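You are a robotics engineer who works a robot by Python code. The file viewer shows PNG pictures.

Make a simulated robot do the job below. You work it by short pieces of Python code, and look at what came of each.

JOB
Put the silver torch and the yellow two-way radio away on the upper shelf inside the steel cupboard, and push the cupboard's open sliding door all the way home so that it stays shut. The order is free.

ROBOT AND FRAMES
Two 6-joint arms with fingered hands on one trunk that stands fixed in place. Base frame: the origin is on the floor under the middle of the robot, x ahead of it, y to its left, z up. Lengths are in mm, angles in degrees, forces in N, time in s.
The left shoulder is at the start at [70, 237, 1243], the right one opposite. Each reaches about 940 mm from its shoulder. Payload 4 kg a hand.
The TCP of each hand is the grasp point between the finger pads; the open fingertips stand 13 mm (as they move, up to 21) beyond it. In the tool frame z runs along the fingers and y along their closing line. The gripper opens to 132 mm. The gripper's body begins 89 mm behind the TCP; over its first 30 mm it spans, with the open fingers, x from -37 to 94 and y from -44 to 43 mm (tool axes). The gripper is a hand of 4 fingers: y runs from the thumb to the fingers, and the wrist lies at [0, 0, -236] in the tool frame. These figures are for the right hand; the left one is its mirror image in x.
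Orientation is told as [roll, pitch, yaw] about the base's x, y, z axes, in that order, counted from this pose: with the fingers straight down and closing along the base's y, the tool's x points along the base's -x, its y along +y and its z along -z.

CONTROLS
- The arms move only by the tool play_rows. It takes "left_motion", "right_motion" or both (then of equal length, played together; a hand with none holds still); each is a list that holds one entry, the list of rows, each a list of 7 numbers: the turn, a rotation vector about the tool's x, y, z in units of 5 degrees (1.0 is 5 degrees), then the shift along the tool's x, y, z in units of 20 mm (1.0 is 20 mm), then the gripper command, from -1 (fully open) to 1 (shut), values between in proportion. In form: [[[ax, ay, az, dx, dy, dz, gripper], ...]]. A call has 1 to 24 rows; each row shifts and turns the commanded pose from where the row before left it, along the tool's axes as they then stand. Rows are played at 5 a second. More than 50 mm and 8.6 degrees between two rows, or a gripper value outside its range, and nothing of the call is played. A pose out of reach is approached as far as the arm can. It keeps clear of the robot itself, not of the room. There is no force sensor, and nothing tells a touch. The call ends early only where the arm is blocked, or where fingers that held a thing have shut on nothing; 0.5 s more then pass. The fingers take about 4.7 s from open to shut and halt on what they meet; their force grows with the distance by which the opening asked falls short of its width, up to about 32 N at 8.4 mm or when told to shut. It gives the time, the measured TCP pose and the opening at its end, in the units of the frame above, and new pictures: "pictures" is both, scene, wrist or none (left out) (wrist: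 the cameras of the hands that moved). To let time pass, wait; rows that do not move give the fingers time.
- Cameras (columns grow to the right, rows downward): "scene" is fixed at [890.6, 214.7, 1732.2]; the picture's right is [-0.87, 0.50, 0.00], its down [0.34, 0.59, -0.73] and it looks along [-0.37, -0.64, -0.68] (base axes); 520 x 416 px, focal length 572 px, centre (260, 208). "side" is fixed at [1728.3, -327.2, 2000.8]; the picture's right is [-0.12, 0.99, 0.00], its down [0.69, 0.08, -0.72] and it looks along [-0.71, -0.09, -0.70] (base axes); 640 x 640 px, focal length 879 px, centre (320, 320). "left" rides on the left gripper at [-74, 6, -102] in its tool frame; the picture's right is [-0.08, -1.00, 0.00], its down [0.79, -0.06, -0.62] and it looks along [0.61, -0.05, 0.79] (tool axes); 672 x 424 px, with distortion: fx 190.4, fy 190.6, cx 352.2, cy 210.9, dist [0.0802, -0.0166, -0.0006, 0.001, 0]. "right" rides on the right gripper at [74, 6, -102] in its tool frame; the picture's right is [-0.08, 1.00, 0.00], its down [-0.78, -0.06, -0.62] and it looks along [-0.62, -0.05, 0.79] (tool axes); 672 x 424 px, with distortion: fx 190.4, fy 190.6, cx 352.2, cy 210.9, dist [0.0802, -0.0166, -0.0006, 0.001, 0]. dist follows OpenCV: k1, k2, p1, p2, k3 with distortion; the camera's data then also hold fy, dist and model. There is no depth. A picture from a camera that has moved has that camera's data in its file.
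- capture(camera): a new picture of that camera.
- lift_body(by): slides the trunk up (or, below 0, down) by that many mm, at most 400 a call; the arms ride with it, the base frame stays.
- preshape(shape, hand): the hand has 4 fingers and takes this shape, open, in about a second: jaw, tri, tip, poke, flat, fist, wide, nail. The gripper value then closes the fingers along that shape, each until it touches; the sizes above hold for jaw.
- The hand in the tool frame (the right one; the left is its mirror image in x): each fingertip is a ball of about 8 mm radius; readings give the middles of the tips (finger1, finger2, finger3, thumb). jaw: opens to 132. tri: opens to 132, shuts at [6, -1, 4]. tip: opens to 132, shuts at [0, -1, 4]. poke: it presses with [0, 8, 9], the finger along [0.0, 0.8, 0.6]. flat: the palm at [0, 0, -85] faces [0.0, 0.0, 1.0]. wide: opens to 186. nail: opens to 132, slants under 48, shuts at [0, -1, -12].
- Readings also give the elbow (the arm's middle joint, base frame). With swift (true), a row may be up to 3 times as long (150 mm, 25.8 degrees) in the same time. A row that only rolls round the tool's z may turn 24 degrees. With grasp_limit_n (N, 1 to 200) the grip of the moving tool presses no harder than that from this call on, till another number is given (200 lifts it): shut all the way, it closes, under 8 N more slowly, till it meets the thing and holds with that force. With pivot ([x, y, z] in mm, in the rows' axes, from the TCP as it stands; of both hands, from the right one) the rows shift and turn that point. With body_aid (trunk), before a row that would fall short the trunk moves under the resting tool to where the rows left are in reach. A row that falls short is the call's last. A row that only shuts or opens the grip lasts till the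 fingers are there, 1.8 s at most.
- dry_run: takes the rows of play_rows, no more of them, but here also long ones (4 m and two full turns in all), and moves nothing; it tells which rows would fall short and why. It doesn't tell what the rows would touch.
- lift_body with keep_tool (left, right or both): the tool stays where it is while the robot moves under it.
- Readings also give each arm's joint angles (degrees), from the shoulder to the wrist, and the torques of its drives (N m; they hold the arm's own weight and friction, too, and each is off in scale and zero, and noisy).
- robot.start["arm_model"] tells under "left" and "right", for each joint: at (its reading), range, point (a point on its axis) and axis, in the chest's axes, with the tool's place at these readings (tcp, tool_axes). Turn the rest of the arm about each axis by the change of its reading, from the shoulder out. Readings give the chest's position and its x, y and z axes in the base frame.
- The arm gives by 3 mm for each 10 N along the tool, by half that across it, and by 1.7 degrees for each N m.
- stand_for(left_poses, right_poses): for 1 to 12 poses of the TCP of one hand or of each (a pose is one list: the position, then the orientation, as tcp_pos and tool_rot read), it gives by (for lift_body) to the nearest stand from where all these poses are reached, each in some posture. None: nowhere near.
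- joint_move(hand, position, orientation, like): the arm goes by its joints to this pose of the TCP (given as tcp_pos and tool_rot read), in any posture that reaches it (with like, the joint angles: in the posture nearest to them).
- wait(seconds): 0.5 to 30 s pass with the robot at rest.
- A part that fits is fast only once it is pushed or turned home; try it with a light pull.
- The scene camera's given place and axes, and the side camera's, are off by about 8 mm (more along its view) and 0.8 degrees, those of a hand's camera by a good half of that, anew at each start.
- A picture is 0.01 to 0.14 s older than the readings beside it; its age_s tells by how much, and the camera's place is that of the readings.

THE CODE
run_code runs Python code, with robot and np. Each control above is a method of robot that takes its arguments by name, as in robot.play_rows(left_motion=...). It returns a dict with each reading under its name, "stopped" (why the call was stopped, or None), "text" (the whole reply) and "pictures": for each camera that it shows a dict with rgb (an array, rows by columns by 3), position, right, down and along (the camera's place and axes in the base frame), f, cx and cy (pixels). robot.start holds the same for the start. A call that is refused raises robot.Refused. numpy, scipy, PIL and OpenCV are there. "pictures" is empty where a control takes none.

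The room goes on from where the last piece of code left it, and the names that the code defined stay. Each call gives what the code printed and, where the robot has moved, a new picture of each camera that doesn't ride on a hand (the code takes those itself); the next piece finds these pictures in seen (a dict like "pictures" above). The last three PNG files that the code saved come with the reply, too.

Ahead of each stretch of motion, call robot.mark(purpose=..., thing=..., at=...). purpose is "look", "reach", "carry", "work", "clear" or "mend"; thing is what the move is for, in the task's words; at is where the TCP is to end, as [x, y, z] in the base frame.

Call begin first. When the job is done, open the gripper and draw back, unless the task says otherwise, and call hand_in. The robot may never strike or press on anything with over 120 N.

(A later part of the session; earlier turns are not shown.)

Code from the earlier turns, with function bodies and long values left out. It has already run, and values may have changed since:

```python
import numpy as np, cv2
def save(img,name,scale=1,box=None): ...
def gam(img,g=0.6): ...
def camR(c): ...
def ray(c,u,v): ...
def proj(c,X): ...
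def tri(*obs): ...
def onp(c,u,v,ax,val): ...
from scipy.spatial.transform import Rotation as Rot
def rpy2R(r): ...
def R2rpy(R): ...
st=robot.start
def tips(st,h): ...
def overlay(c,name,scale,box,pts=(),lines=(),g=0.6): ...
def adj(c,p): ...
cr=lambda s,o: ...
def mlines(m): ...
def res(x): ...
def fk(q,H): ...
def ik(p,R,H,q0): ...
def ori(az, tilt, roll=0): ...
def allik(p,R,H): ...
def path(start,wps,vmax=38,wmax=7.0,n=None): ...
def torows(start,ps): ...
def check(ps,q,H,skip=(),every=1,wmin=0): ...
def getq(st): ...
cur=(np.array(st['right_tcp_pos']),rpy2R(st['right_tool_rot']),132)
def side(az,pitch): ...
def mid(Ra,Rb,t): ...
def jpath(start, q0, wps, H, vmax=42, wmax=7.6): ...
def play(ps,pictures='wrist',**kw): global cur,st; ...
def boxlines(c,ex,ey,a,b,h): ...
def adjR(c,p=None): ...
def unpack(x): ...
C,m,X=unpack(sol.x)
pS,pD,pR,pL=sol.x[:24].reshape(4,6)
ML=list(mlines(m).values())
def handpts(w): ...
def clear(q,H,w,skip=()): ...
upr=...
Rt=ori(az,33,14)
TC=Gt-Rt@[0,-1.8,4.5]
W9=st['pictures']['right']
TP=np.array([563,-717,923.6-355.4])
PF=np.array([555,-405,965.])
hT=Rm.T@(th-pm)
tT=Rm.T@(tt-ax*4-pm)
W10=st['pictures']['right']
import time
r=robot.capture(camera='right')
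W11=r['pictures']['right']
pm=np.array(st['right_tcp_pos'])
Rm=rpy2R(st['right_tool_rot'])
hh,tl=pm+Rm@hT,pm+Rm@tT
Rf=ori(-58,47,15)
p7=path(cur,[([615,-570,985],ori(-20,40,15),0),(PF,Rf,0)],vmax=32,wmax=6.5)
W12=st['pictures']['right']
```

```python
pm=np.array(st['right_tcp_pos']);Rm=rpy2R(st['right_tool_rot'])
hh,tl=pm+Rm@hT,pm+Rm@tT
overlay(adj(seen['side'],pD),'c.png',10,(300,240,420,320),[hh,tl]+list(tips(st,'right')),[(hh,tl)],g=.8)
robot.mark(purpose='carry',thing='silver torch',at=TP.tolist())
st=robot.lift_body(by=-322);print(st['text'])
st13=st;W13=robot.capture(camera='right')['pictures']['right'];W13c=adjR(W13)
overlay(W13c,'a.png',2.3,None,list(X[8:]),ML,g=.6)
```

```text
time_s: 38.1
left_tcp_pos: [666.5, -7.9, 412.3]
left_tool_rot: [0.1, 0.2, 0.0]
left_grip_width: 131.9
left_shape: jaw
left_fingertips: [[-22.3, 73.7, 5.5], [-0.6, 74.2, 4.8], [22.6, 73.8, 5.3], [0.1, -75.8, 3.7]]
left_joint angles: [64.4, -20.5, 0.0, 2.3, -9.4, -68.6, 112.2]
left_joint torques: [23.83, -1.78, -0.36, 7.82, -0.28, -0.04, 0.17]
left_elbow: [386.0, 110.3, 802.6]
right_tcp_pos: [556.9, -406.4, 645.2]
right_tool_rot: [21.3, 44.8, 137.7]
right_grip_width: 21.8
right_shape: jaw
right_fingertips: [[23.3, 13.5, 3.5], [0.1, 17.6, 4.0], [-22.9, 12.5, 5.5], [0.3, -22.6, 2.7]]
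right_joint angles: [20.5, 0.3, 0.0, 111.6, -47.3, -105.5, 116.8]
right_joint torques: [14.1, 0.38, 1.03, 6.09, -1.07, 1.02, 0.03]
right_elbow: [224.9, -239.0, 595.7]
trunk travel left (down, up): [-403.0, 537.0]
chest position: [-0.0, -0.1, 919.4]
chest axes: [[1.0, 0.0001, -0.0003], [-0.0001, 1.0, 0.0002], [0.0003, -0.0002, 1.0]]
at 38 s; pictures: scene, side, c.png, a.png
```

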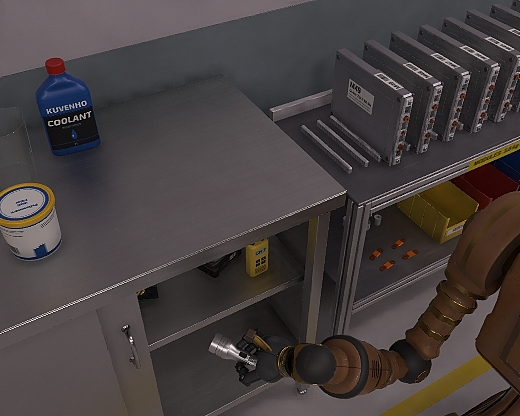

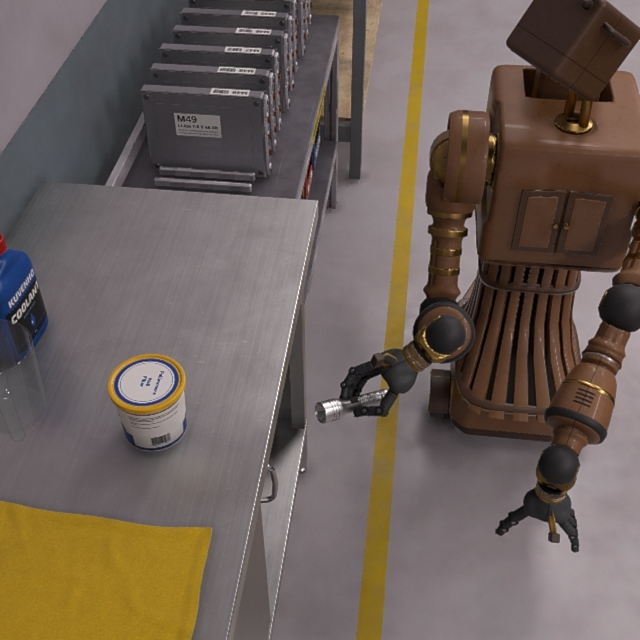

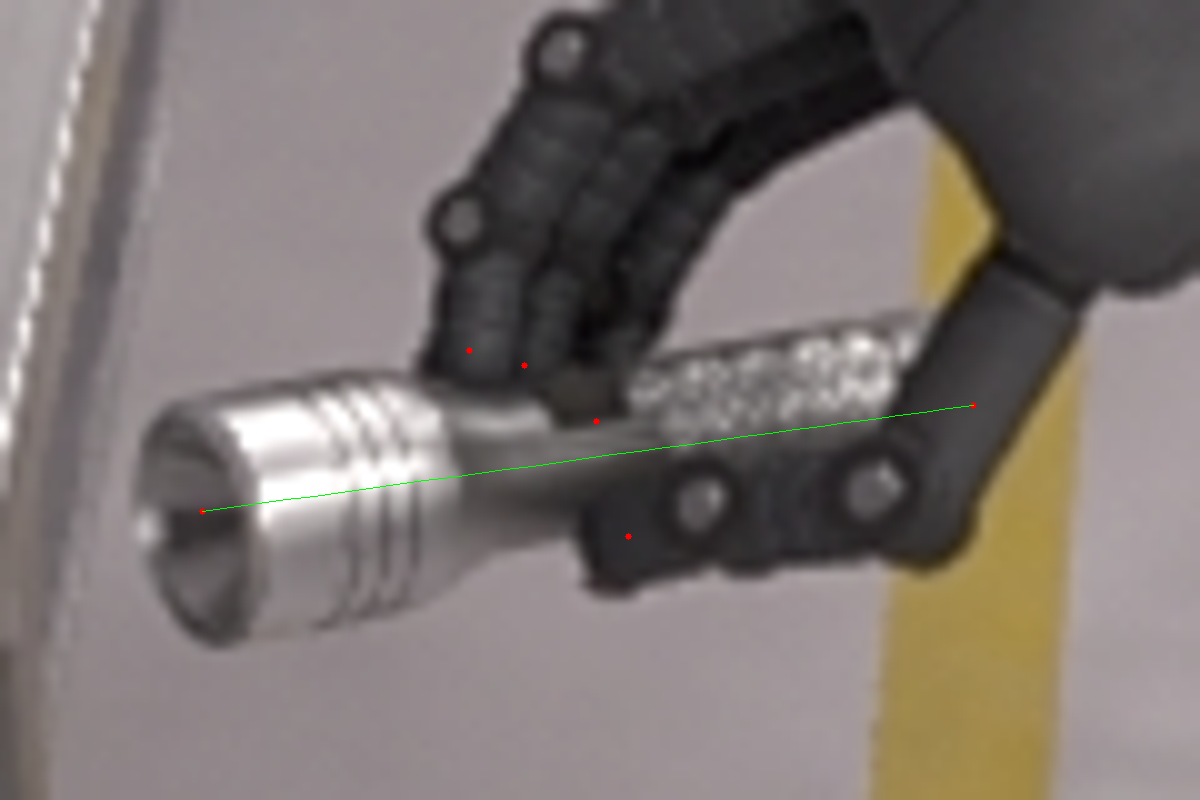

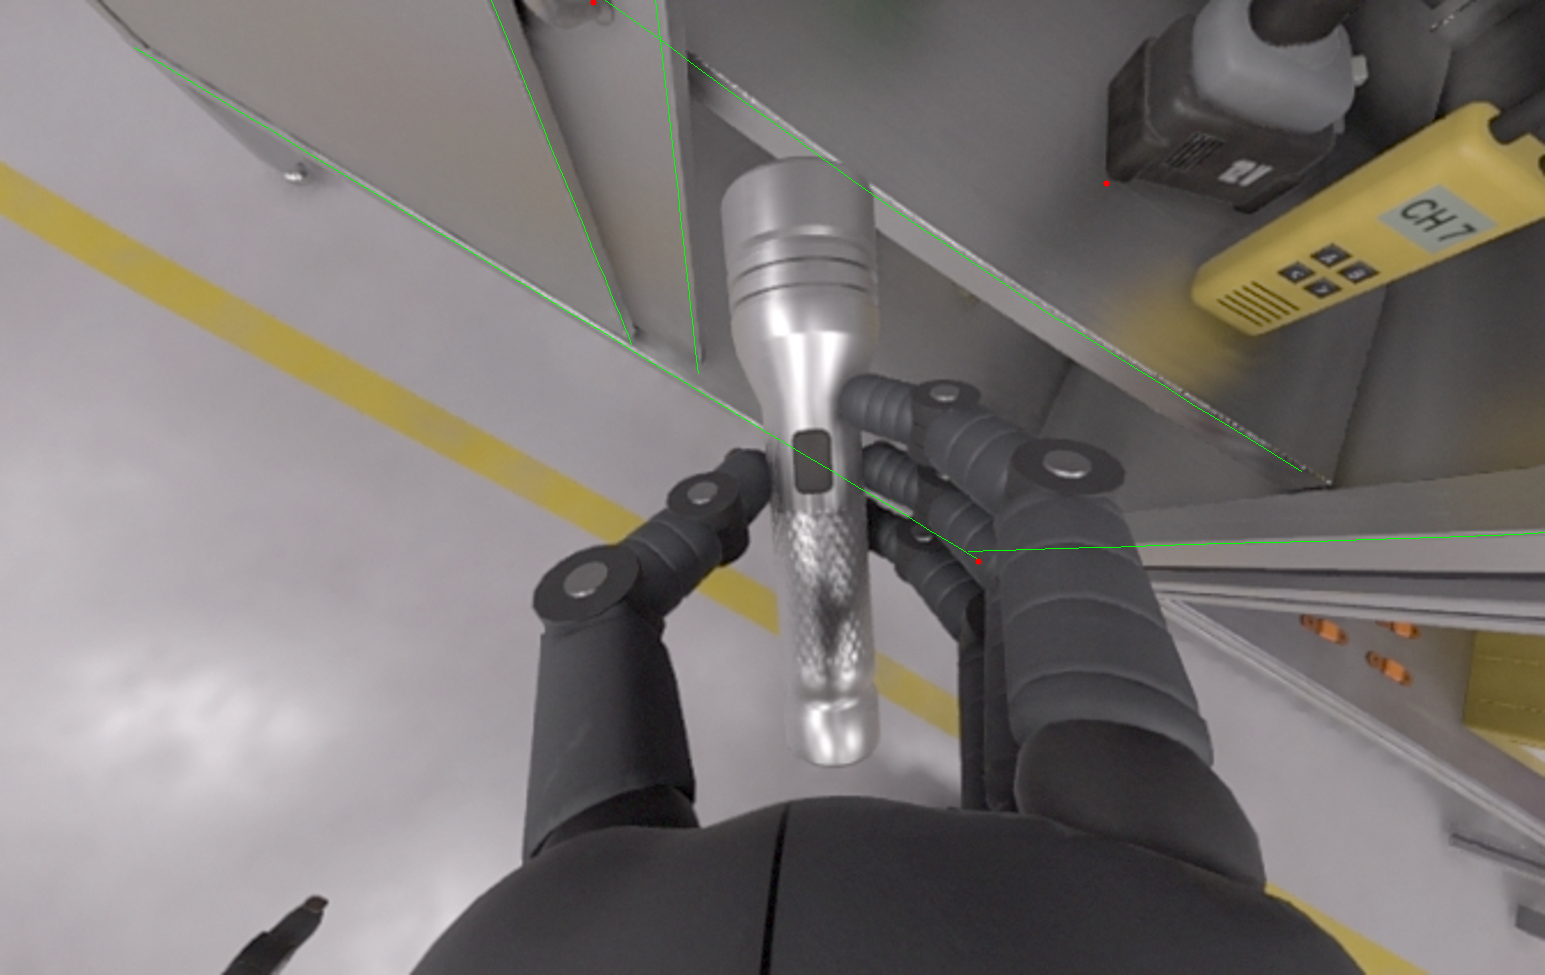

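```python
cur=(cur[0]-[0,0,322],cur[1],0); H=919.5
Ry=Rot.from_euler('y',-3.5,degrees=True).as_matrix(); c0=np.array([0,-2.5,4.])
hT2=Ry@(hT-c0)+c0; tT2=Ry@(tT-c0)+c0; print(hT2,tT2)
Rq=ori(-74,36.5,15); TP=np.array([565,-721,568.2])
p8=path(cur,[([535,-530,603],ori(-68,42,15),0),([548,-640,584],ori(-73,37,15),0),(TP+[0,0,9],Rq,0)],vmax=28)
q=check(p8,getq(st),H,skip=('shelf',),wmin=28)
for p,R,w in p8[-6:]: print((p+R@hT2).round(0),(p+R@tT2).round(0))
d=robot.dry_run(right_motion=[torows(cur,p8)])['text'];print(d)
assert 'every row is in reach' in d
robot.mark(purpose='carry',thing='silver torch',at=TP.tolist())
play(p8)
st14=st;W14=st['pictures']['right'];W14c=adjR(W14)
overlay(W14c,'a.png',2.3,None,list(X[8:]),ML,g=.55)
```

```text
[62.56 -2.33 48.9 ] [-74.78  -3.31 -44.6 ]
0 [ 551. -418.  638.] [  20.    3.  111.  -45. -107.  119.]  [(142, 'hand', 'top'), (162, 'hand', 'rail'), (210, 'hand', 'door')]
1 [ 545. -441.  629.] [  20.    8.  110.  -40. -109.  123.]  [(126, 'hand', 'top'), (143, 'hand', 'rail'), (201, 'hand', 'door')]
2 [ 540. -467.  620.] [  19.   13.  108.  -35. -110.  127.]  [(111, 'hand', 'top'), (123, 'hand', 'rail'), (185, 'fore', 'post')]
3 [ 537. -494.  612.] [  19.   18.  106.  -29. -111.  131.]  [(102, 'hand', 'top'), (107, 'hand', 'rail'), (155, 'fore', 'post')]
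4 [ 535. -520.  605.] [  20.   22.  103.  -24. -111.  134.]  [(95, 'hand', 'rail'), (98, 'hand', 'top'), (129, 'fore', 'post')]
5 [ 535. -547.  599.] [  20.   26.  100.  -19. -111.  137.]  [(90, 'hand', 'rail'), (102, 'hand', 'top'), (106, 'fore', 'post')]
6 [ 538. -574.  594.] [  22.   30.   95.  -14. -110.  139.]  [(87, 'fore', 'post'), (88, 'upper', 'post'), (93, 'hand', 'rail')]
7 [ 542. -601.  589.] [  23.   33.   90.  -10. -108.  141.]  [(71, 'fore', 'post'), (72, 'upper', 'post'), (73, 'fore', 'top')]
8 [ 546. -629.  585.] [  25.   35.   85.   -8. -105.  141.]  [(58, 'fore', 'top'), (58, 'hand', 'top'), (59, 'fore', 'post')]
9 [ 551. -656.  582.] [  27.   37.   80.   -6. -102.  141.]  [(48, 'fore', 'rail'), (48, 'hand', 'rail'), (50, 'fore', 'post')]
10 [ 556. -683.  580.] [ 30.  38.  74.  -5. -98. 140.]  [(40, 'fore', 'rail'), (40, 'hand', 'drill'), (41, 'hand', 'rail')]
11 [ 562. -707.  578.] [ 33.  39.  68.  -6. -95. 138.]  [(30, 'hand', 'drill2'), (31, 'hand', 'green'), (33, 'hand', 'drill')]
12 [ 565. -721.  577.] [ 34.  39.  64.  -6. -92. 137.]  [(20, 'hand', 'green'), (26, 'hand', 'drill2'), (27, 'hand', 'drill3')]
[ 569. -676.  589.] [ 515. -519.  577.]
[ 572. -704.  584.] [ 521. -546.  575.]
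[ 575. -731.  580.] [ 527. -573.  573.]
[ 580. -759.  577.] [ 533. -600.  570.]
[ 585. -783.  575.] [ 539. -624.  569.]
[ 589. -797.  575.] [ 542. -637.  568.]
every row is in reach
right fingertips at the last pose, as now bent (base frame): [[562.0, -746.0, 592.0], [549.0, -730.0, 579.0], [545.0, -712.0, 565.0], [587.0, -718.0, 570.0]]
stopped None t 41.1 tcp [566.1, -723.1, 577.1] err [ 1.1 -2.1 -0.1] roterr [ 0.33 -0.05 -0.11] w 21.8
  q [34.8, 39.0, 0.0, 63.7, -5.5, -92.1, 137.3] tq [16.1, 13.17, 1.1, 7.07, -1.36, 0.37, 0.07] chest [0.3, -0.3, 919.3] tips [[23.3, 13.5, 3.5], [0.1, 17.6, 4.0], [-22.9, 12.5, 5.5], [0.3, -22.6, 2.7]]
at 41 s; pictures: scene, side, a.png
```

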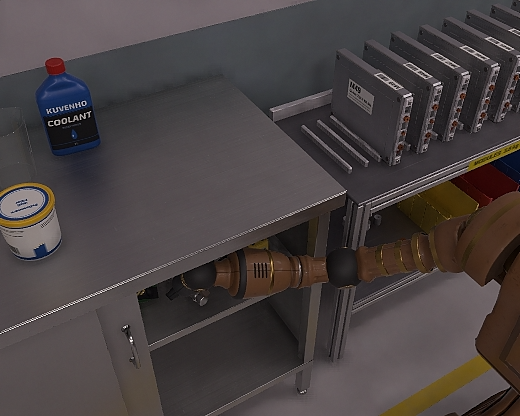

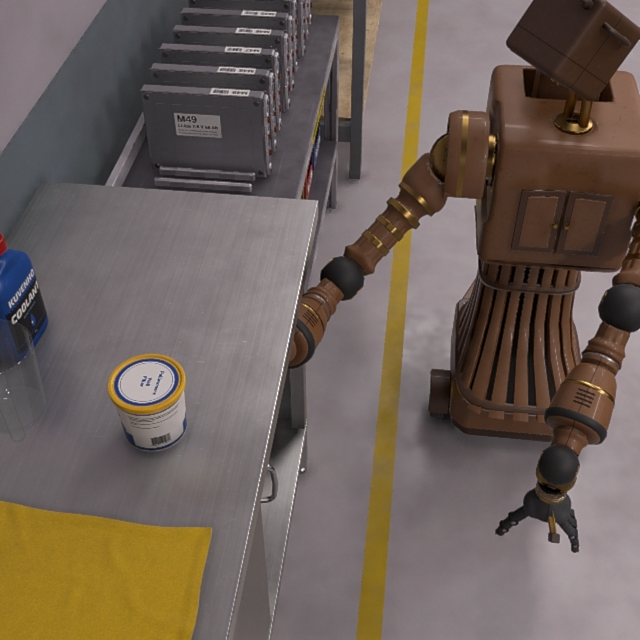

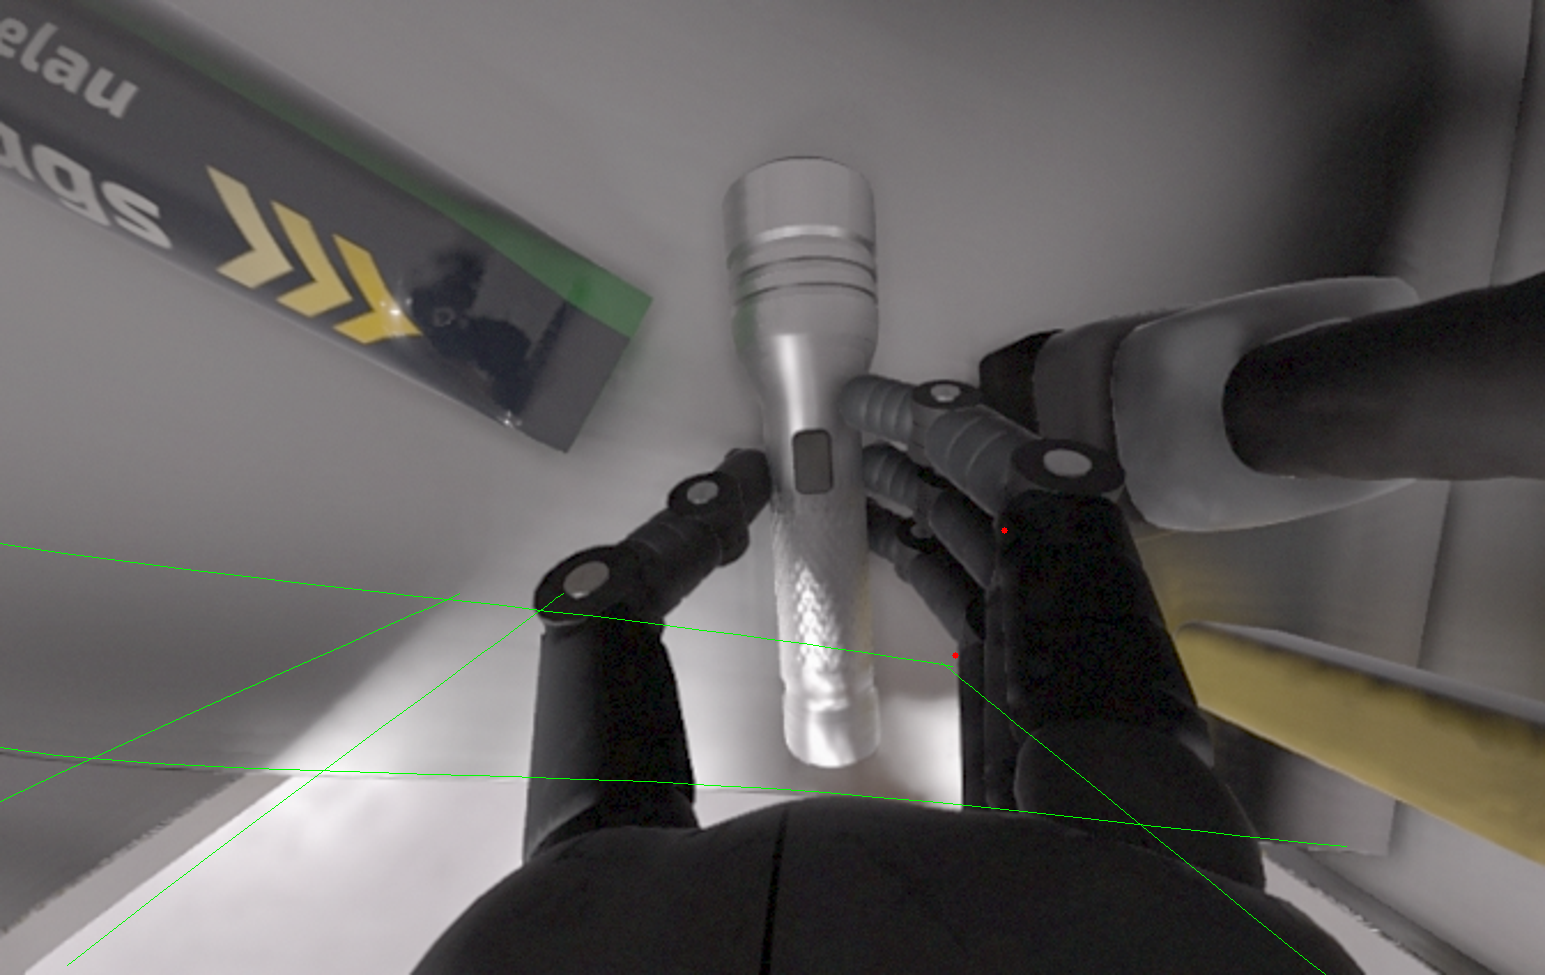

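```python
play([(TP+[0,0,d],Rq,0) for d in (5,2,0,-1.0)])
st15=st;W15=st['pictures']['right'];W15c=adjR(W15)
print(tips(st,'right')[:,2]-8-542.4)
save(gam(np.hstack([w['rgb'][40:350,270:450] for w in (W9,W14,W15)]),.7),'a.png',3)
overlay(adj(robot.capture(camera='scene')['pictures']['scene'],pS),'b.png',10,(130,240,280,350),g=.5)
```

```text
stopped None t 42.1 tcp [565.6, -722.0, 569.2] err [ 0.6 -1.   2. ] roterr [ 0.11 -0.07 -0.06] w 21.8
  q [34.2, 38.7, 0.0, 63.2, -5.7, -91.1, 137.8] tq [14.39, 12.63, 0.87, 5.92, -0.6, -0.2, 0.08] chest [0.1, -0.1, 919.4] tips [[23.3, 13.5, 3.5], [0.1, 17.6, 4.0], [-22.9, 12.5, 5.5], [0.3, -22.6, 2.7]]
[32.91 20.27  4.6  11.06]
at 42 s; pictures: scene, side, a.png, b.png
```

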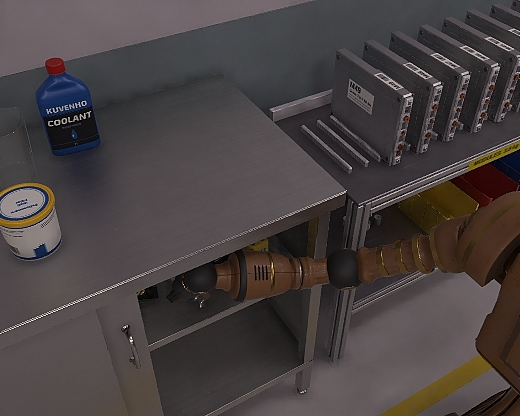

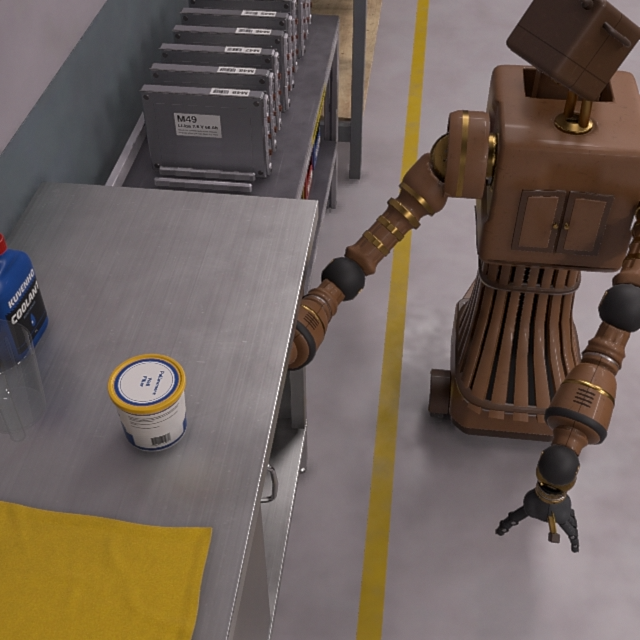

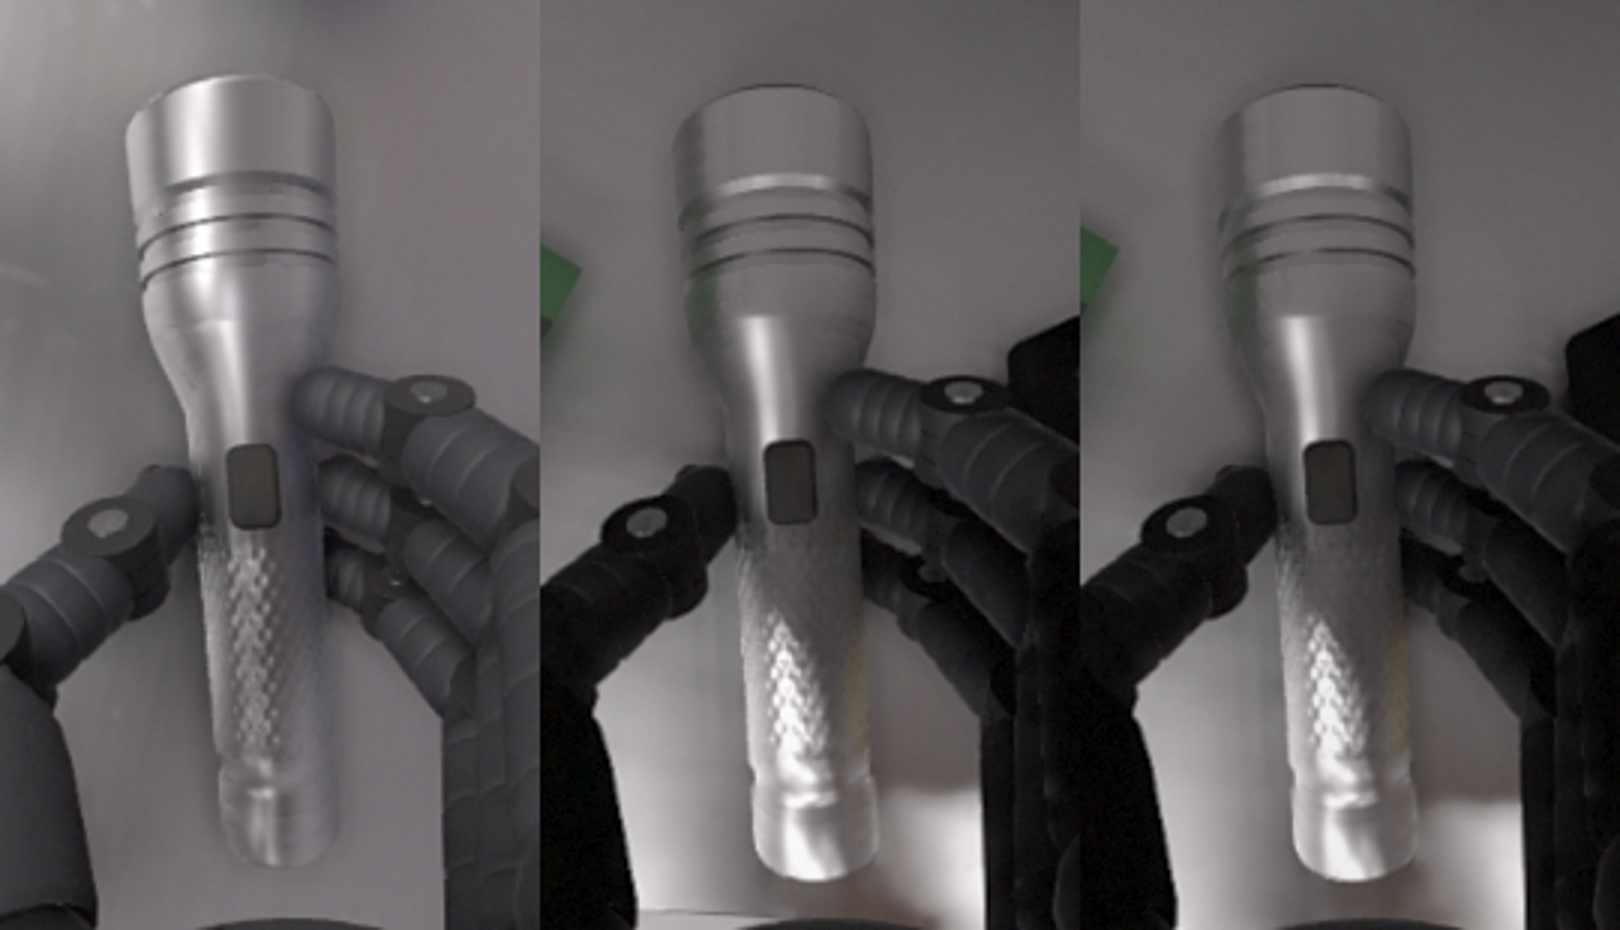

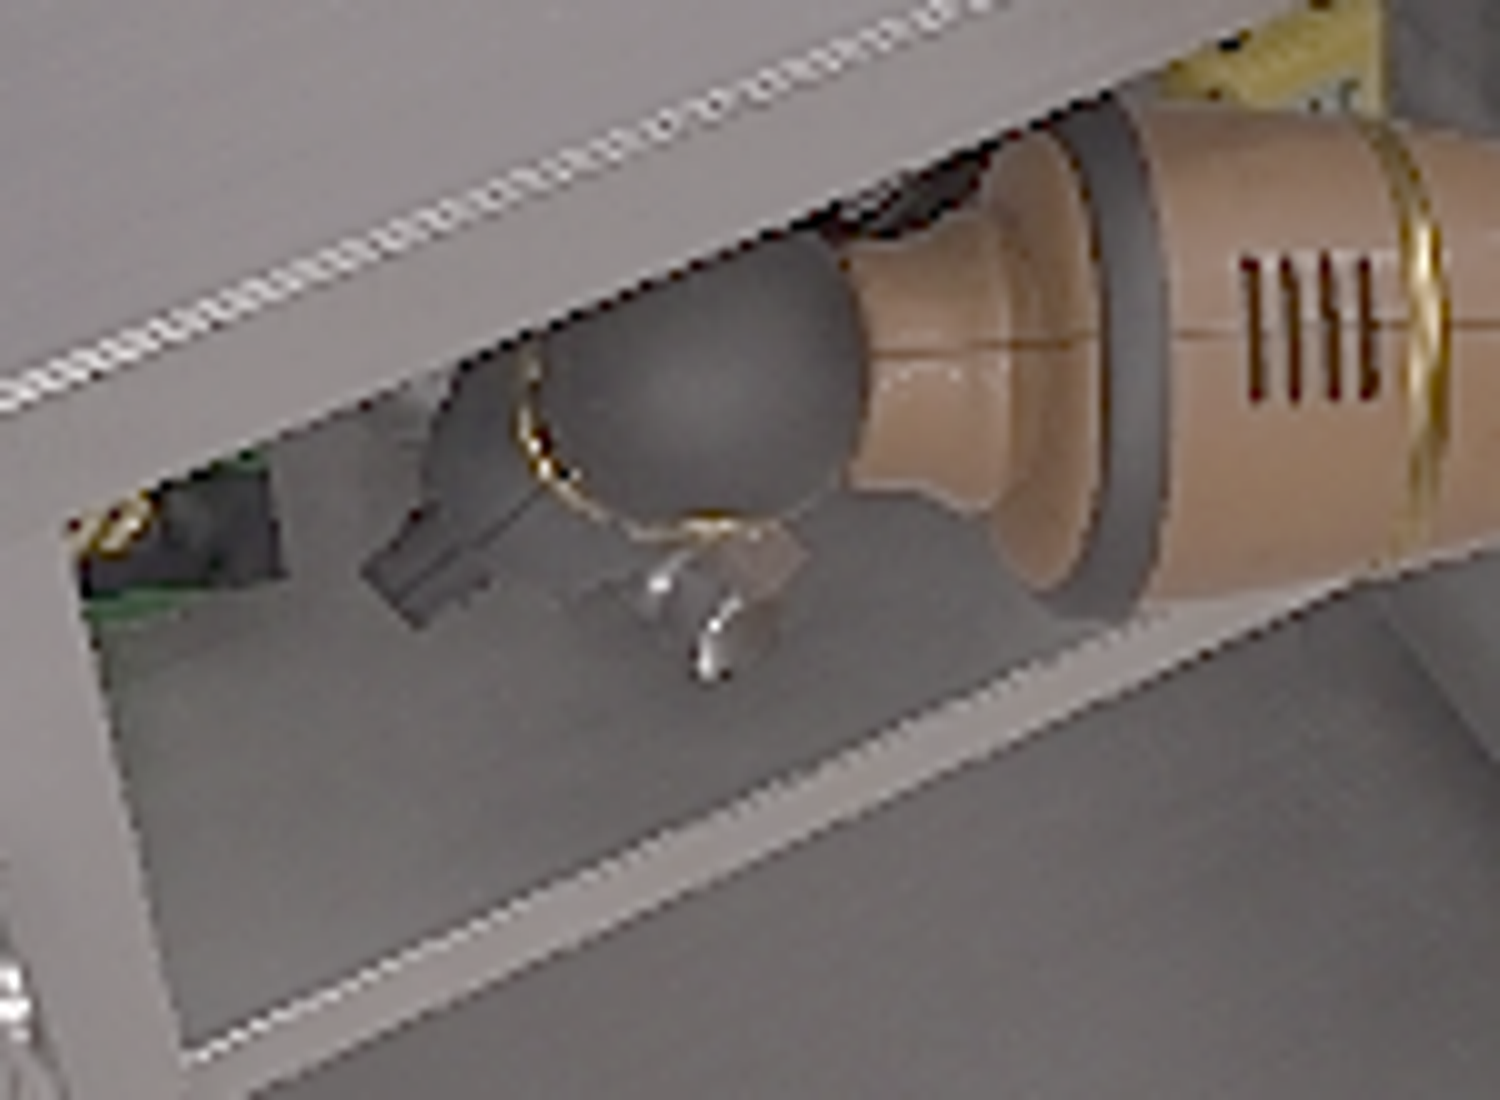

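```python
def stroke(Rfun,H,q0):
    q=np.array(q0,float);out=[]
    for x in np.linspace(765,312,10):
        R=Rfun((765-x)/453); p=np.array([x,-535,628])+R[:,2]*6
        q,e=ik(p,R,H,q); out.append((q,e,clear(q,H,14,skip=('handle','door','door2','shelf')),fk(q,H)[2][3]))
    Q=np.array([o[0] for o in out]); cl=min([c for o in out for c in o[2] if c[1]!='hand'])
    return round(max(o[1] for o in out)),Q[0].round(0).tolist(),Q[-1].round(0).tolist(),'J5',Q[:,4].min().round(0),'J6',Q[:,5].max().round(0),cl,out[-1][3].round(0).tolist()
for Hh in (919,1020):
  for az_ in (-65,-80,-90):
    for t in (45,60,75,90):
        print(Hh,az_,t,'up  ',*stroke(lambda s:ori(az_,t),Hh,[40,10,55,-70,-70,150]))
        if t>=75: print(Hh,az_,t,'down',*stroke(lambda s:side(az_,90-t),Hh,[40,10,55,-70,-70,-20]))
```

```text
919 -65 45 up   62 [52.0, 15.0, 52.0, -27.0, -78.0, 145.0] [-24.0, 49.0, 142.0, -12.0, -115.0, 172.0] J5 -115.0 J6 172.0 (3, 'fore', 'trolley') [2.0, -508.0, 692.0]
919 -65 60 up   39 [46.0, 12.0, 56.0, -43.0, -71.0, 152.0] [-30.0, 46.0, 142.0, -27.0, -110.0, 172.0] J5 -110.0 J6 172.0 (22, 'fore', 'trolley') [-29.0, -494.0, 687.0]
919 -65 75 up   24 [42.0, 10.0, 54.0, -62.0, -63.0, 164.0] [-36.0, 38.0, 139.0, -46.0, -99.0, 172.0] J5 -99.0 J6 172.0 (63, 'fore', 'trolley') [-68.0, -460.0, 673.0]
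919 -65 75 down 0 [42.0, 9.0, 54.0, -62.0, -63.0, -16.0] [-46.0, 60.0, 141.0, -34.0, -105.0, 15.0] J5 -105.0 J6 15.0 (-15, 'fore', 'trolley') [-37.0, -547.0, 771.0]
919 -65 90 up   26 [39.0, 9.0, 54.0, -77.0, -58.0, 172.0] [-36.0, 29.0, 134.0, -65.0, -89.0, 172.0] J5 -89.0 J6 172.0 (119, 'fore', 'trolley') [-90.0, -413.0, 649.0]
919 -65 90 down 0 [42.0, 8.0, 45.0, -86.0, -59.0, 3.0] [-42.0, 37.0, 133.0, -64.0, -89.0, 5.0] J5 -89.0 J6 5.0 (80, 'fore', 'trolley') [-99.0, -452.0, 685.0]
919 -80 45 up   61 [65.0, 12.0, 29.0, -37.0, -79.0, 162.0] [-22.0, 39.0, 138.0, -24.0, -115.0, 172.0] J5 -115.0 J6 172.0 (40, 'fore', 'trolley') [-4.0, -465.0, 651.0]
919 -80 60 up   25 [60.0, 9.0, 31.0, -54.0, -75.0, 170.0] [-24.0, 39.0, 138.0, -32.0, -115.0, 172.0] J5 -115.0 J6 172.0 (55, 'fore', 'trolley') [-13.0, -465.0, 653.0]
919 -80 75 up   16 [52.0, 7.0, 39.0, -67.0, -73.0, 172.0] [-28.0, 35.0, 136.0, -47.0, -108.0, 172.0] J5 -108.0 J6 172.0 (89, 'fore', 'trolley') [-39.0, -443.0, 645.0]
919 -80 75 down 0 [62.0, 7.0, 18.0, -74.0, -72.0, 6.0] [-28.0, 36.0, 136.0, -45.0, -108.0, -6.0] J5 -108.0 J6 6.0 (82, 'fore', 'trolley') [-40.0, -450.0, 651.0]
919 -80 90 up   40 [46.0, 7.0, 44.0, -79.0, -70.0, 172.0] [-29.0, 24.0, 128.0, -69.0, -95.0, 172.0] J5 -95.0 J6 172.0 (149, 'fore', 'trolley') [-59.0, -383.0, 617.0]
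919 -80 90 down 224 [61.0, 6.0, 10.0, -92.0, -72.0, 19.0] [34.0, 14.0, 2.0, -99.0, -115.0, 56.0] J5 -115.0 J6 56.0 (154, 'fore', 'post') [291.0, -322.0, 649.0]
919 -90 45 up   69 [70.0, 11.0, 18.0, -40.0, -79.0, 172.0] [-19.0, 33.0, 136.0, -32.0, -115.0, 172.0] J5 -115.0 J6 172.0 (74, 'fore', 'trolley') [-1.0, -431.0, 624.0]
919 -90 60 up   31 [62.0, 9.0, 29.0, -53.0, -80.0, 172.0] [-21.0, 33.0, 135.0, -39.0, -115.0, 172.0] J5 -115.0 J6 172.0 (99, 'fore', 'trolley') [-6.0, -433.0, 627.0]
919 -90 75 up   39 [55.0, 7.0, 36.0, -66.0, -78.0, 172.0] [-20.0, 29.0, 132.0, -52.0, -113.0, 168.0] J5 -113.0 J6 172.0 (120, 'fore', 'trolley') [-8.0, -412.0, 615.0]
919 -90 75 down 235 [66.0, 6.0, 10.0, -74.0, -76.0, 11.0] [45.0, 13.0, 2.0, -79.0, -115.0, 39.0] J5 -115.0 J6 39.0 (188, 'fore', 'top') [339.0, -320.0, 696.0]
919 -90 90 up   59 [50.0, 6.0, 39.0, -79.0, -76.0, 172.0] [-22.0, 20.0, 124.0, -73.0, -101.0, 169.0] J5 -101.0 J6 172.0 (166, 'fore', 'post') [-25.0, -362.0, 595.0]
919 -90 90 down 210 [62.0, 6.0, 10.0, -88.0, -77.0, 17.0] [39.0, 14.0, 2.0, -90.0, -115.0, 49.0] J5 -115.0 J6 49.0 (169, 'fore', 'post') [311.0, -324.0, 668.0]
1020 -65 45 up   46 [51.0, 13.0, 37.0, -31.0, -65.0, 154.0] [-29.0, 41.0, 131.0, -15.0, -101.0, 172.0] J5 -101.0 J6 172.0 (41, 'fore', 'trolley') [-34.0, -474.0, 770.0]
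1020 -65 60 up   31 [46.0, 10.0, 39.0, -50.0, -59.0, 166.0] [-34.0, 34.0, 130.0, -35.0, -92.0, 172.0] J5 -92.0 J6 172.0 (89, 'fore', 'trolley') [-69.0, -435.0, 754.0]
1020 -65 75 up   32 [41.0, 10.0, 44.0, -64.0, -56.0, 172.0] [-34.0, 25.0, 126.0, -53.0, -84.0, 172.0] J5 -84.0 J6 172.0 (142, 'fore', 'post') [-88.0, -389.0, 735.0]
1020 -65 75 down 0 [47.0, 8.0, 28.0, -76.0, -56.0, 7.0] [-40.0, 31.0, 125.0, -52.0, -81.0, 6.0] J5 -81.0 J6 7.0 (109, 'fore', 'trolley') [-104.0, -423.0, 766.0]
1020 -65 90 up   53 [35.0, 10.0, 49.0, -73.0, -54.0, 172.0] [-33.0, 19.0, 121.0, -68.0, -80.0, 172.0] J5 -80.0 J6 172.0 (161, 'fore', 'post') [-89.0, -356.0, 720.0]
1020 -65 90 down 178 [52.0, 8.0, 10.0, -101.0, -58.0, 32.0] [19.0, 12.0, 2.0, -115.0, -108.0, 76.0] J5 -108.0 J6 76.0 (126, 'fore', 'post') [215.0, -311.0, 700.0]
1020 -80 45 up   42 [63.0, 12.0, 15.0, -40.0, -65.0, 172.0] [-21.0, 34.0, 127.0, -20.0, -111.0, 172.0] J5 -111.0 J6 172.0 (87, 'fore', 'post') [-7.0, -439.0, 733.0]
1020 -80 60 up   26 [53.0, 10.0, 30.0, -51.0, -67.0, 172.0] [-25.0, 28.0, 126.0, -37.0, -102.0, 172.0] J5 -102.0 J6 172.0 (126, 'fore', 'trolley') [-36.0, -406.0, 721.0]
1020 -80 75 up   49 [46.0, 8.0, 38.0, -62.0, -66.0, 172.0] [-26.0, 20.0, 122.0, -56.0, -94.0, 172.0] J5 -94.0 J6 172.0 (162, 'fore', 'post') [-51.0, -361.0, 705.0]
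1020 -80 75 down 199 [58.0, 7.0, 10.0, -77.0, -64.0, 17.0] [30.0, 9.0, 2.0, -91.0, -106.0, 56.0] J5 -106.0 J6 56.0 (173, 'fore', 'top') [276.0, -293.0, 731.0]
1020 -80 90 up   75 [41.0, 8.0, 43.0, -73.0, -64.0, 172.0] [-25.0, 15.0, 116.0, -71.0, -89.0, 172.0] J5 -89.0 J6 172.0 (178, 'fore', 'post') [-51.0, -331.0, 695.0]
1020 -80 90 down 166 [54.0, 6.0, 10.0, -92.0, -66.0, 26.0] [26.0, 10.0, 2.0, -99.0, -110.0, 63.0] J5 -110.0 J6 63.0 (157, 'fore', 'post') [255.0, -300.0, 718.0]
1020 -90 45 up   44 [61.0, 12.0, 22.0, -36.0, -71.0, 172.0] [-16.0, 30.0, 124.0, -25.0, -115.0, 172.0] J5 -115.0 J6 172.0 (100, 'fore', 'top') [13.0, -416.0, 714.0]
1020 -90 60 up   51 [54.0, 10.0, 31.0, -49.0, -72.0, 172.0] [-19.0, 25.0, 123.0, -40.0, -109.0, 172.0] J5 -109.0 J6 172.0 (133, 'fore', 'top') [-7.0, -389.0, 703.0]
1020 -90 75 up   71 [48.0, 8.0, 36.0, -61.0, -71.0, 172.0] [-20.0, 18.0, 118.0, -58.0, -101.0, 172.0] J5 -101.0 J6 172.0 (161, 'fore', 'top') [-19.0, -348.0, 690.0]
1020 -90 75 down 185 [59.0, 7.0, 10.0, -74.0, -69.0, 18.0] [35.0, 10.0, 2.0, -81.0, -108.0, 50.0] J5 -108.0 J6 50.0 (172, 'fore', 'top') [299.0, -297.0, 750.0]
1020 -90 90 up   93 [44.0, 7.0, 39.0, -73.0, -70.0, 172.0] [-20.0, 14.0, 111.0, -73.0, -96.0, 172.0] J5 -96.0 J6 172.0 (181, 'fore', 'post') [-19.0, -322.0, 682.0]
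1020 -90 90 down 154 [56.0, 6.0, 10.0, -88.0, -71.0, 24.0] [31.0, 10.0, 2.0, -90.0, -112.0, 57.0] J5 -112.0 J6 57.0 (172, 'fore', 'post') [277.0, -300.0, 733.0]
at 42 s; pictures: none, as the robot has not moved
```

```python
for a0,a1,t in [(-62,-80,75),(-65,-82,80),(-66,-80,85),(-68,-80,82)]:
    q=np.array([40,10,55,-70,-70,-20.]);print(a0,a1,t)
    for s in np.linspace(0,1,7):
        R=side(a0+(a1-a0)*s,90-t);p=np.array([765-453*s,-535,628])+R[:,2]*4
        q,e=ik(p,R,H,q);print('  ',q.round(0),round(e),fk(q,H)[2][3].round(0),clear(q,H,14,skip=('handle','shelf'))[:3])
```

```text
-62 -80 75
   [ 40.  10.  58. -60. -61. -19.] 0 [ 319. -300.  669.] [(14, 'hand', 'door'), (19, 'hand', 'door2'), (151, 'hand', 'green')]
   [ 27.  12.  79. -55. -69. -24.] 0 [ 259. -311.  623.] [(25, 'hand', 'door'), (92, 'hand', 'door2'), (152, 'hand', 'green')]
   [ 17.  14.  94. -53. -77. -26.] 0 [ 200. -325.  596.] [(86, 'hand', 'door'), (154, 'hand', 'top'), (155, 'hand', 'green')]
   [  7.  17. 107. -52. -84. -26.] 0 [ 140. -344.  583.] [(155, 'hand', 'top'), (157, 'hand', 'door'), (158, 'hand', 'rail')]
   [ -4.  22. 118. -51. -91. -23.] 0 [  78. -369.  585.] [(123, 'hand', 'radio'), (129, 'hand', 'post'), (149, 'fore', 'post')]
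   [-15.  27. 128. -49. -99. -17.] 0 [  16. -402.  605.] [(61, 'hand', 'post'), (105, 'hand', 'side'), (112, 'hand', 'radio')]
   [ -28.   36.  137.  -46. -108.   -7.] 0 [ -41. -446.  649.] [(8, 'hand', 'post'), (55, 'hand', 'side'), (86, 'fore', 'trolley')]
-65 -82 80
   [ 41.   9.  52. -70. -61. -10.] 0 [ 327. -292.  675.] [(14, 'hand', 'door'), (20, 'hand', 'door2'), (152, 'hand', 'green')]
   [ 28.  10.  74. -64. -68. -18.] 0 [ 264. -301.  624.] [(26, 'hand', 'door'), (93, 'hand', 'door2'), (152, 'hand', 'green')]
   [ 17.  12.  90. -62. -75. -21.] 0 [ 203. -313.  595.] [(87, 'hand', 'door'), (156, 'hand', 'green'), (164, 'hand', 'door2')]
   [  7.  15. 104. -60. -82. -22.] 0 [ 143. -328.  580.] [(158, 'hand', 'door'), (165, 'hand', 'top'), (166, 'hand', 'radio')]
   [ -4.  18. 115. -59. -88. -21.] 0 [  80. -349.  578.] [(124, 'hand', 'radio'), (131, 'hand', 'post'), (162, 'fore', 'post')]
   [-15.  23. 125. -58. -95. -17.] 0 [  17. -376.  592.] [(63, 'hand', 'post'), (107, 'hand', 'side'), (113, 'hand', 'radio')]
   [ -27.   29.  133.  -56. -103.  -10.] 0 [ -44. -411.  626.] [(9, 'hand', 'post'), (55, 'hand', 'side'), (114, 'hand', 'radio')]
-66 -80 85
   [ 42.   8.  48. -78. -61.  -3.] 0 [ 331. -288.  678.] [(15, 'hand', 'door'), (21, 'hand', 'door2'), (152, 'hand', 'green')]
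   [ 28.  10.  71. -72. -67. -13.] 0 [ 263. -297.  622.] [(28, 'hand', 'door'), (94, 'hand', 'door2'), (152, 'hand', 'green')]
   [ 16.  11.  88. -68. -72. -17.] 0 [ 199. -308.  592.] [(88, 'hand', 'door'), (156, 'hand', 'green'), (165, 'hand', 'door2')]
   [  6.  14. 102. -66. -78. -19.] 0 [ 136. -323.  577.] [(159, 'hand', 'door'), (166, 'hand', 'radio'), (167, 'hand', 'drill')]
   [ -5.  17. 113. -65. -84. -18.] 0 [  71. -342.  576.] [(123, 'hand', 'radio'), (130, 'hand', 'post'), (163, 'hand', 'drill')]
   [-16.  21. 123. -64. -91. -15.] 0 [   5. -367.  591.] [(61, 'hand', 'post'), (106, 'hand', 'side'), (112, 'hand', 'radio')]
   [-29.  27. 131. -63. -98.  -8.] 0 [ -58. -398.  624.] [(8, 'hand', 'post'), (55, 'hand', 'side'), (116, 'hand', 'radio')]
-68 -80 82
   [ 44.   8.  47. -75. -63.  -5.] 0 [ 339. -286.  686.] [(15, 'hand', 'door'), (20, 'hand', 'door2'), (152, 'hand', 'green')]
   [ 29.   9.  71. -69. -69. -15.] 0 [ 270. -296.  627.] [(26, 'hand', 'door'), (93, 'hand', 'door2'), (153, 'hand', 'green')]
   [ 18.  11.  88. -65. -75. -19.] 0 [ 206. -308.  595.] [(87, 'hand', 'door'), (156, 'hand', 'green'), (163, 'hand', 'door2')]
   [  7.  14. 102. -63. -81. -21.] 0 [ 142. -324.  578.] [(158, 'hand', 'door'), (166, 'hand', 'radio'), (168, 'hand', 'drill')]
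   [ -4.  18. 114. -62. -87. -20.] 0 [  76. -346.  577.] [(123, 'hand', 'radio'), (130, 'hand', 'post'), (163, 'hand', 'drill')]
   [-16.  22. 125. -60. -93. -16.] 0 [  10. -374.  593.] [(62, 'hand', 'post'), (106, 'hand', 'side'), (112, 'hand', 'radio')]
   [ -29.   29.  133.  -58. -101.   -9.] 0 [ -54. -410.  629.] [(8, 'hand', 'post'), (55, 'hand', 'side'), (115, 'hand', 'radio')]
at 42 s; pictures: none, as the robot has not moved
```

```python
a_=np.array([np.cos(np.radians(-74)),np.sin(np.radians(-74)),0]); n_=np.array([-a_[1],a_[0],0])
p0=cur[0].copy()
E=np.array([545,-560,635.])
robot.mark(purpose='clear',thing='silver torch',at=E.tolist())
play([(p0,Rq,50)])
st16=st;W16=st['pictures']['right']
overlay(adjR(W16),'a.png',2.3,None,g=.55)
p9=path(cur,[(p0-a_*55+n_*5+[0,0,30],ori(-74,45,14),50),(E,ori(-72,58,14),50)],vmax=30)
q=check(p9,getq(st),H)
Rh=side(-70,8); HB=np.array([764.5,-535,628.]); HC=HB+Rh[:,2]*3
hpre=HC-Rh[:,2]*65
p10=jpath(p9[-1],q,[(hpre,Rh,44,[44,2,47,-75,-63,-5])],H)
q=check(p10,q,H,every=2)
```

```text
stopped None t 43.3 tcp [565.6, -721.7, 569.2] err [ 0.6 -0.7  2. ] roterr [ 0.13 -0.33 -0.09] w 49.6
  q [34.2, 38.7, 0.0, 63.2, -5.7, -91.1, 137.9] tq [14.61, 12.57, 1.57, 5.64, -0.75, 0.02, 0.02] chest [-0.1, 0.0, 919.4] tips [[23.4, 32.0, 4.8], [0.5, 31.8, 5.4], [-22.8, 32.4, 5.3], [-0.1, -35.2, 3.1]]
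0 [ 563. -710.  574.] [ 32.  38.  68.  -7. -93. 139.]  [(11, 'hand', 'shelf'), (25, 'hand', 'drill2'), (25, 'hand', 'green')]
1 [ 558. -690.  586.] [ 28.  38.  76.  -9. -96. 141.]  [(23, 'hand', 'shelf'), (33, 'hand', 'drill'), (35, 'hand', 'drill2')]
2 [ 555. -667.  597.] [ 25.  37.  83. -12. -98. 142.]  [(35, 'hand', 'shelf'), (46, 'hand', 'drill'), (49, 'hand', 'drill2')]
3 [ 552. -644.  607.] [  23.   35.   89.  -16. -100.  142.]  [(45, 'hand', 'shelf'), (60, 'hand', 'drill'), (62, 'fore', 'post')]
4 [ 549. -620.  616.] [  21.   32.   94.  -21. -101.  141.]  [(54, 'hand', 'shelf'), (74, 'hand', 'rail'), (76, 'fore', 'post')]
5 [ 547. -595.  625.] [  19.   29.   98.  -27. -102.  140.]  [(62, 'hand', 'shelf'), (67, 'hand', 'rail'), (81, 'hand', 'top')]
6 [ 546. -573.  632.] [  18.   25.  101.  -32. -102.  138.]  [(68, 'hand', 'rail'), (74, 'hand', 'shelf'), (77, 'hand', 'top')]
7 [ 545. -560.  635.] [  18.   23.  102.  -36. -102.  136.]  [(73, 'hand', 'rail'), (76, 'hand', 'top'), (82, 'hand', 'shelf')]
0 [ 549. -561.  634.] [  18.   22.  101.  -37. -101.  133.]  [(75, 'hand', 'rail'), (78, 'hand', 'top'), (83, 'hand', 'shelf')]
2 [ 564. -564.  633.] [ 20.  21.  97. -41. -98. 119.]  [(80, 'hand', 'shelf'), (89, 'hand', 'rail'), (91, 'hand', 'top')]
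4 [ 580. -566.  631.] [ 22.  19.  93. -45. -95. 105.]  [(74, 'hand', 'shelf'), (108, 'hand', 'rail'), (109, 'hand', 'top')]
6 [ 596. -565.  630.] [ 24.  17.  89. -48. -92.  92.]  [(70, 'hand', 'shelf'), (100, 'hand', 'handle'), (104, 'hand', 'door')]
8 [ 612. -561.  629.] [ 26.  15.  85. -52. -89.  79.]  [(69, 'hand', 'shelf'), (84, 'hand', 'door'), (89, 'hand', 'handle')]
10 [ 629. -556.  629.] [ 28.  13.  81. -56. -86.  66.]  [(59, 'hand', 'door'), (71, 'hand', 'shelf'), (89, 'hand', 'handle')]
12 [ 646. -549.  629.] [ 30.  11.  77. -59. -84.  53.]  [(39, 'hand', 'door'), (68, 'hand', 'handle'), (75, 'hand', 'shelf')]
14 [ 664. -539.  630.] [ 32.   9.  73. -63. -81.  41.]  [(30, 'hand', 'door'), (45, 'hand', 'handle'), (82, 'hand', 'shelf')]
16 [ 682. -528.  631.] [ 34.   8.  69. -67. -78.  29.]  [(28, 'hand', 'handle'), (35, 'hand', 'door'), (85, 'hand', 'door2')]
18 [ 701. -514.  632.] [ 35.   6.  65. -70. -76.  16.]  [(19, 'hand', 'handle'), (42, 'hand', 'door'), (74, 'hand', 'door2')]
20 [ 720. -499.  634.] [ 37.   4.  61. -73. -73.   4.]  [(21, 'hand', 'handle'), (61, 'hand', 'door'), (73, 'hand', 'door2')]
22 [ 739. -482.  636.] [ 39.   2.  58. -77. -71.  -7.]  [(40, 'hand', 'handle'), (69, 'hand', 'door'), (73, 'hand', 'door2')]
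23 [ 744. -477.  637.] [ 39.   2.  57. -77. -70. -10.]  [(46, 'hand', 'handle'), (72, 'hand', 'door'), (76, 'hand', 'door2')]
at 43 s; pictures: scene, side, a.png
```

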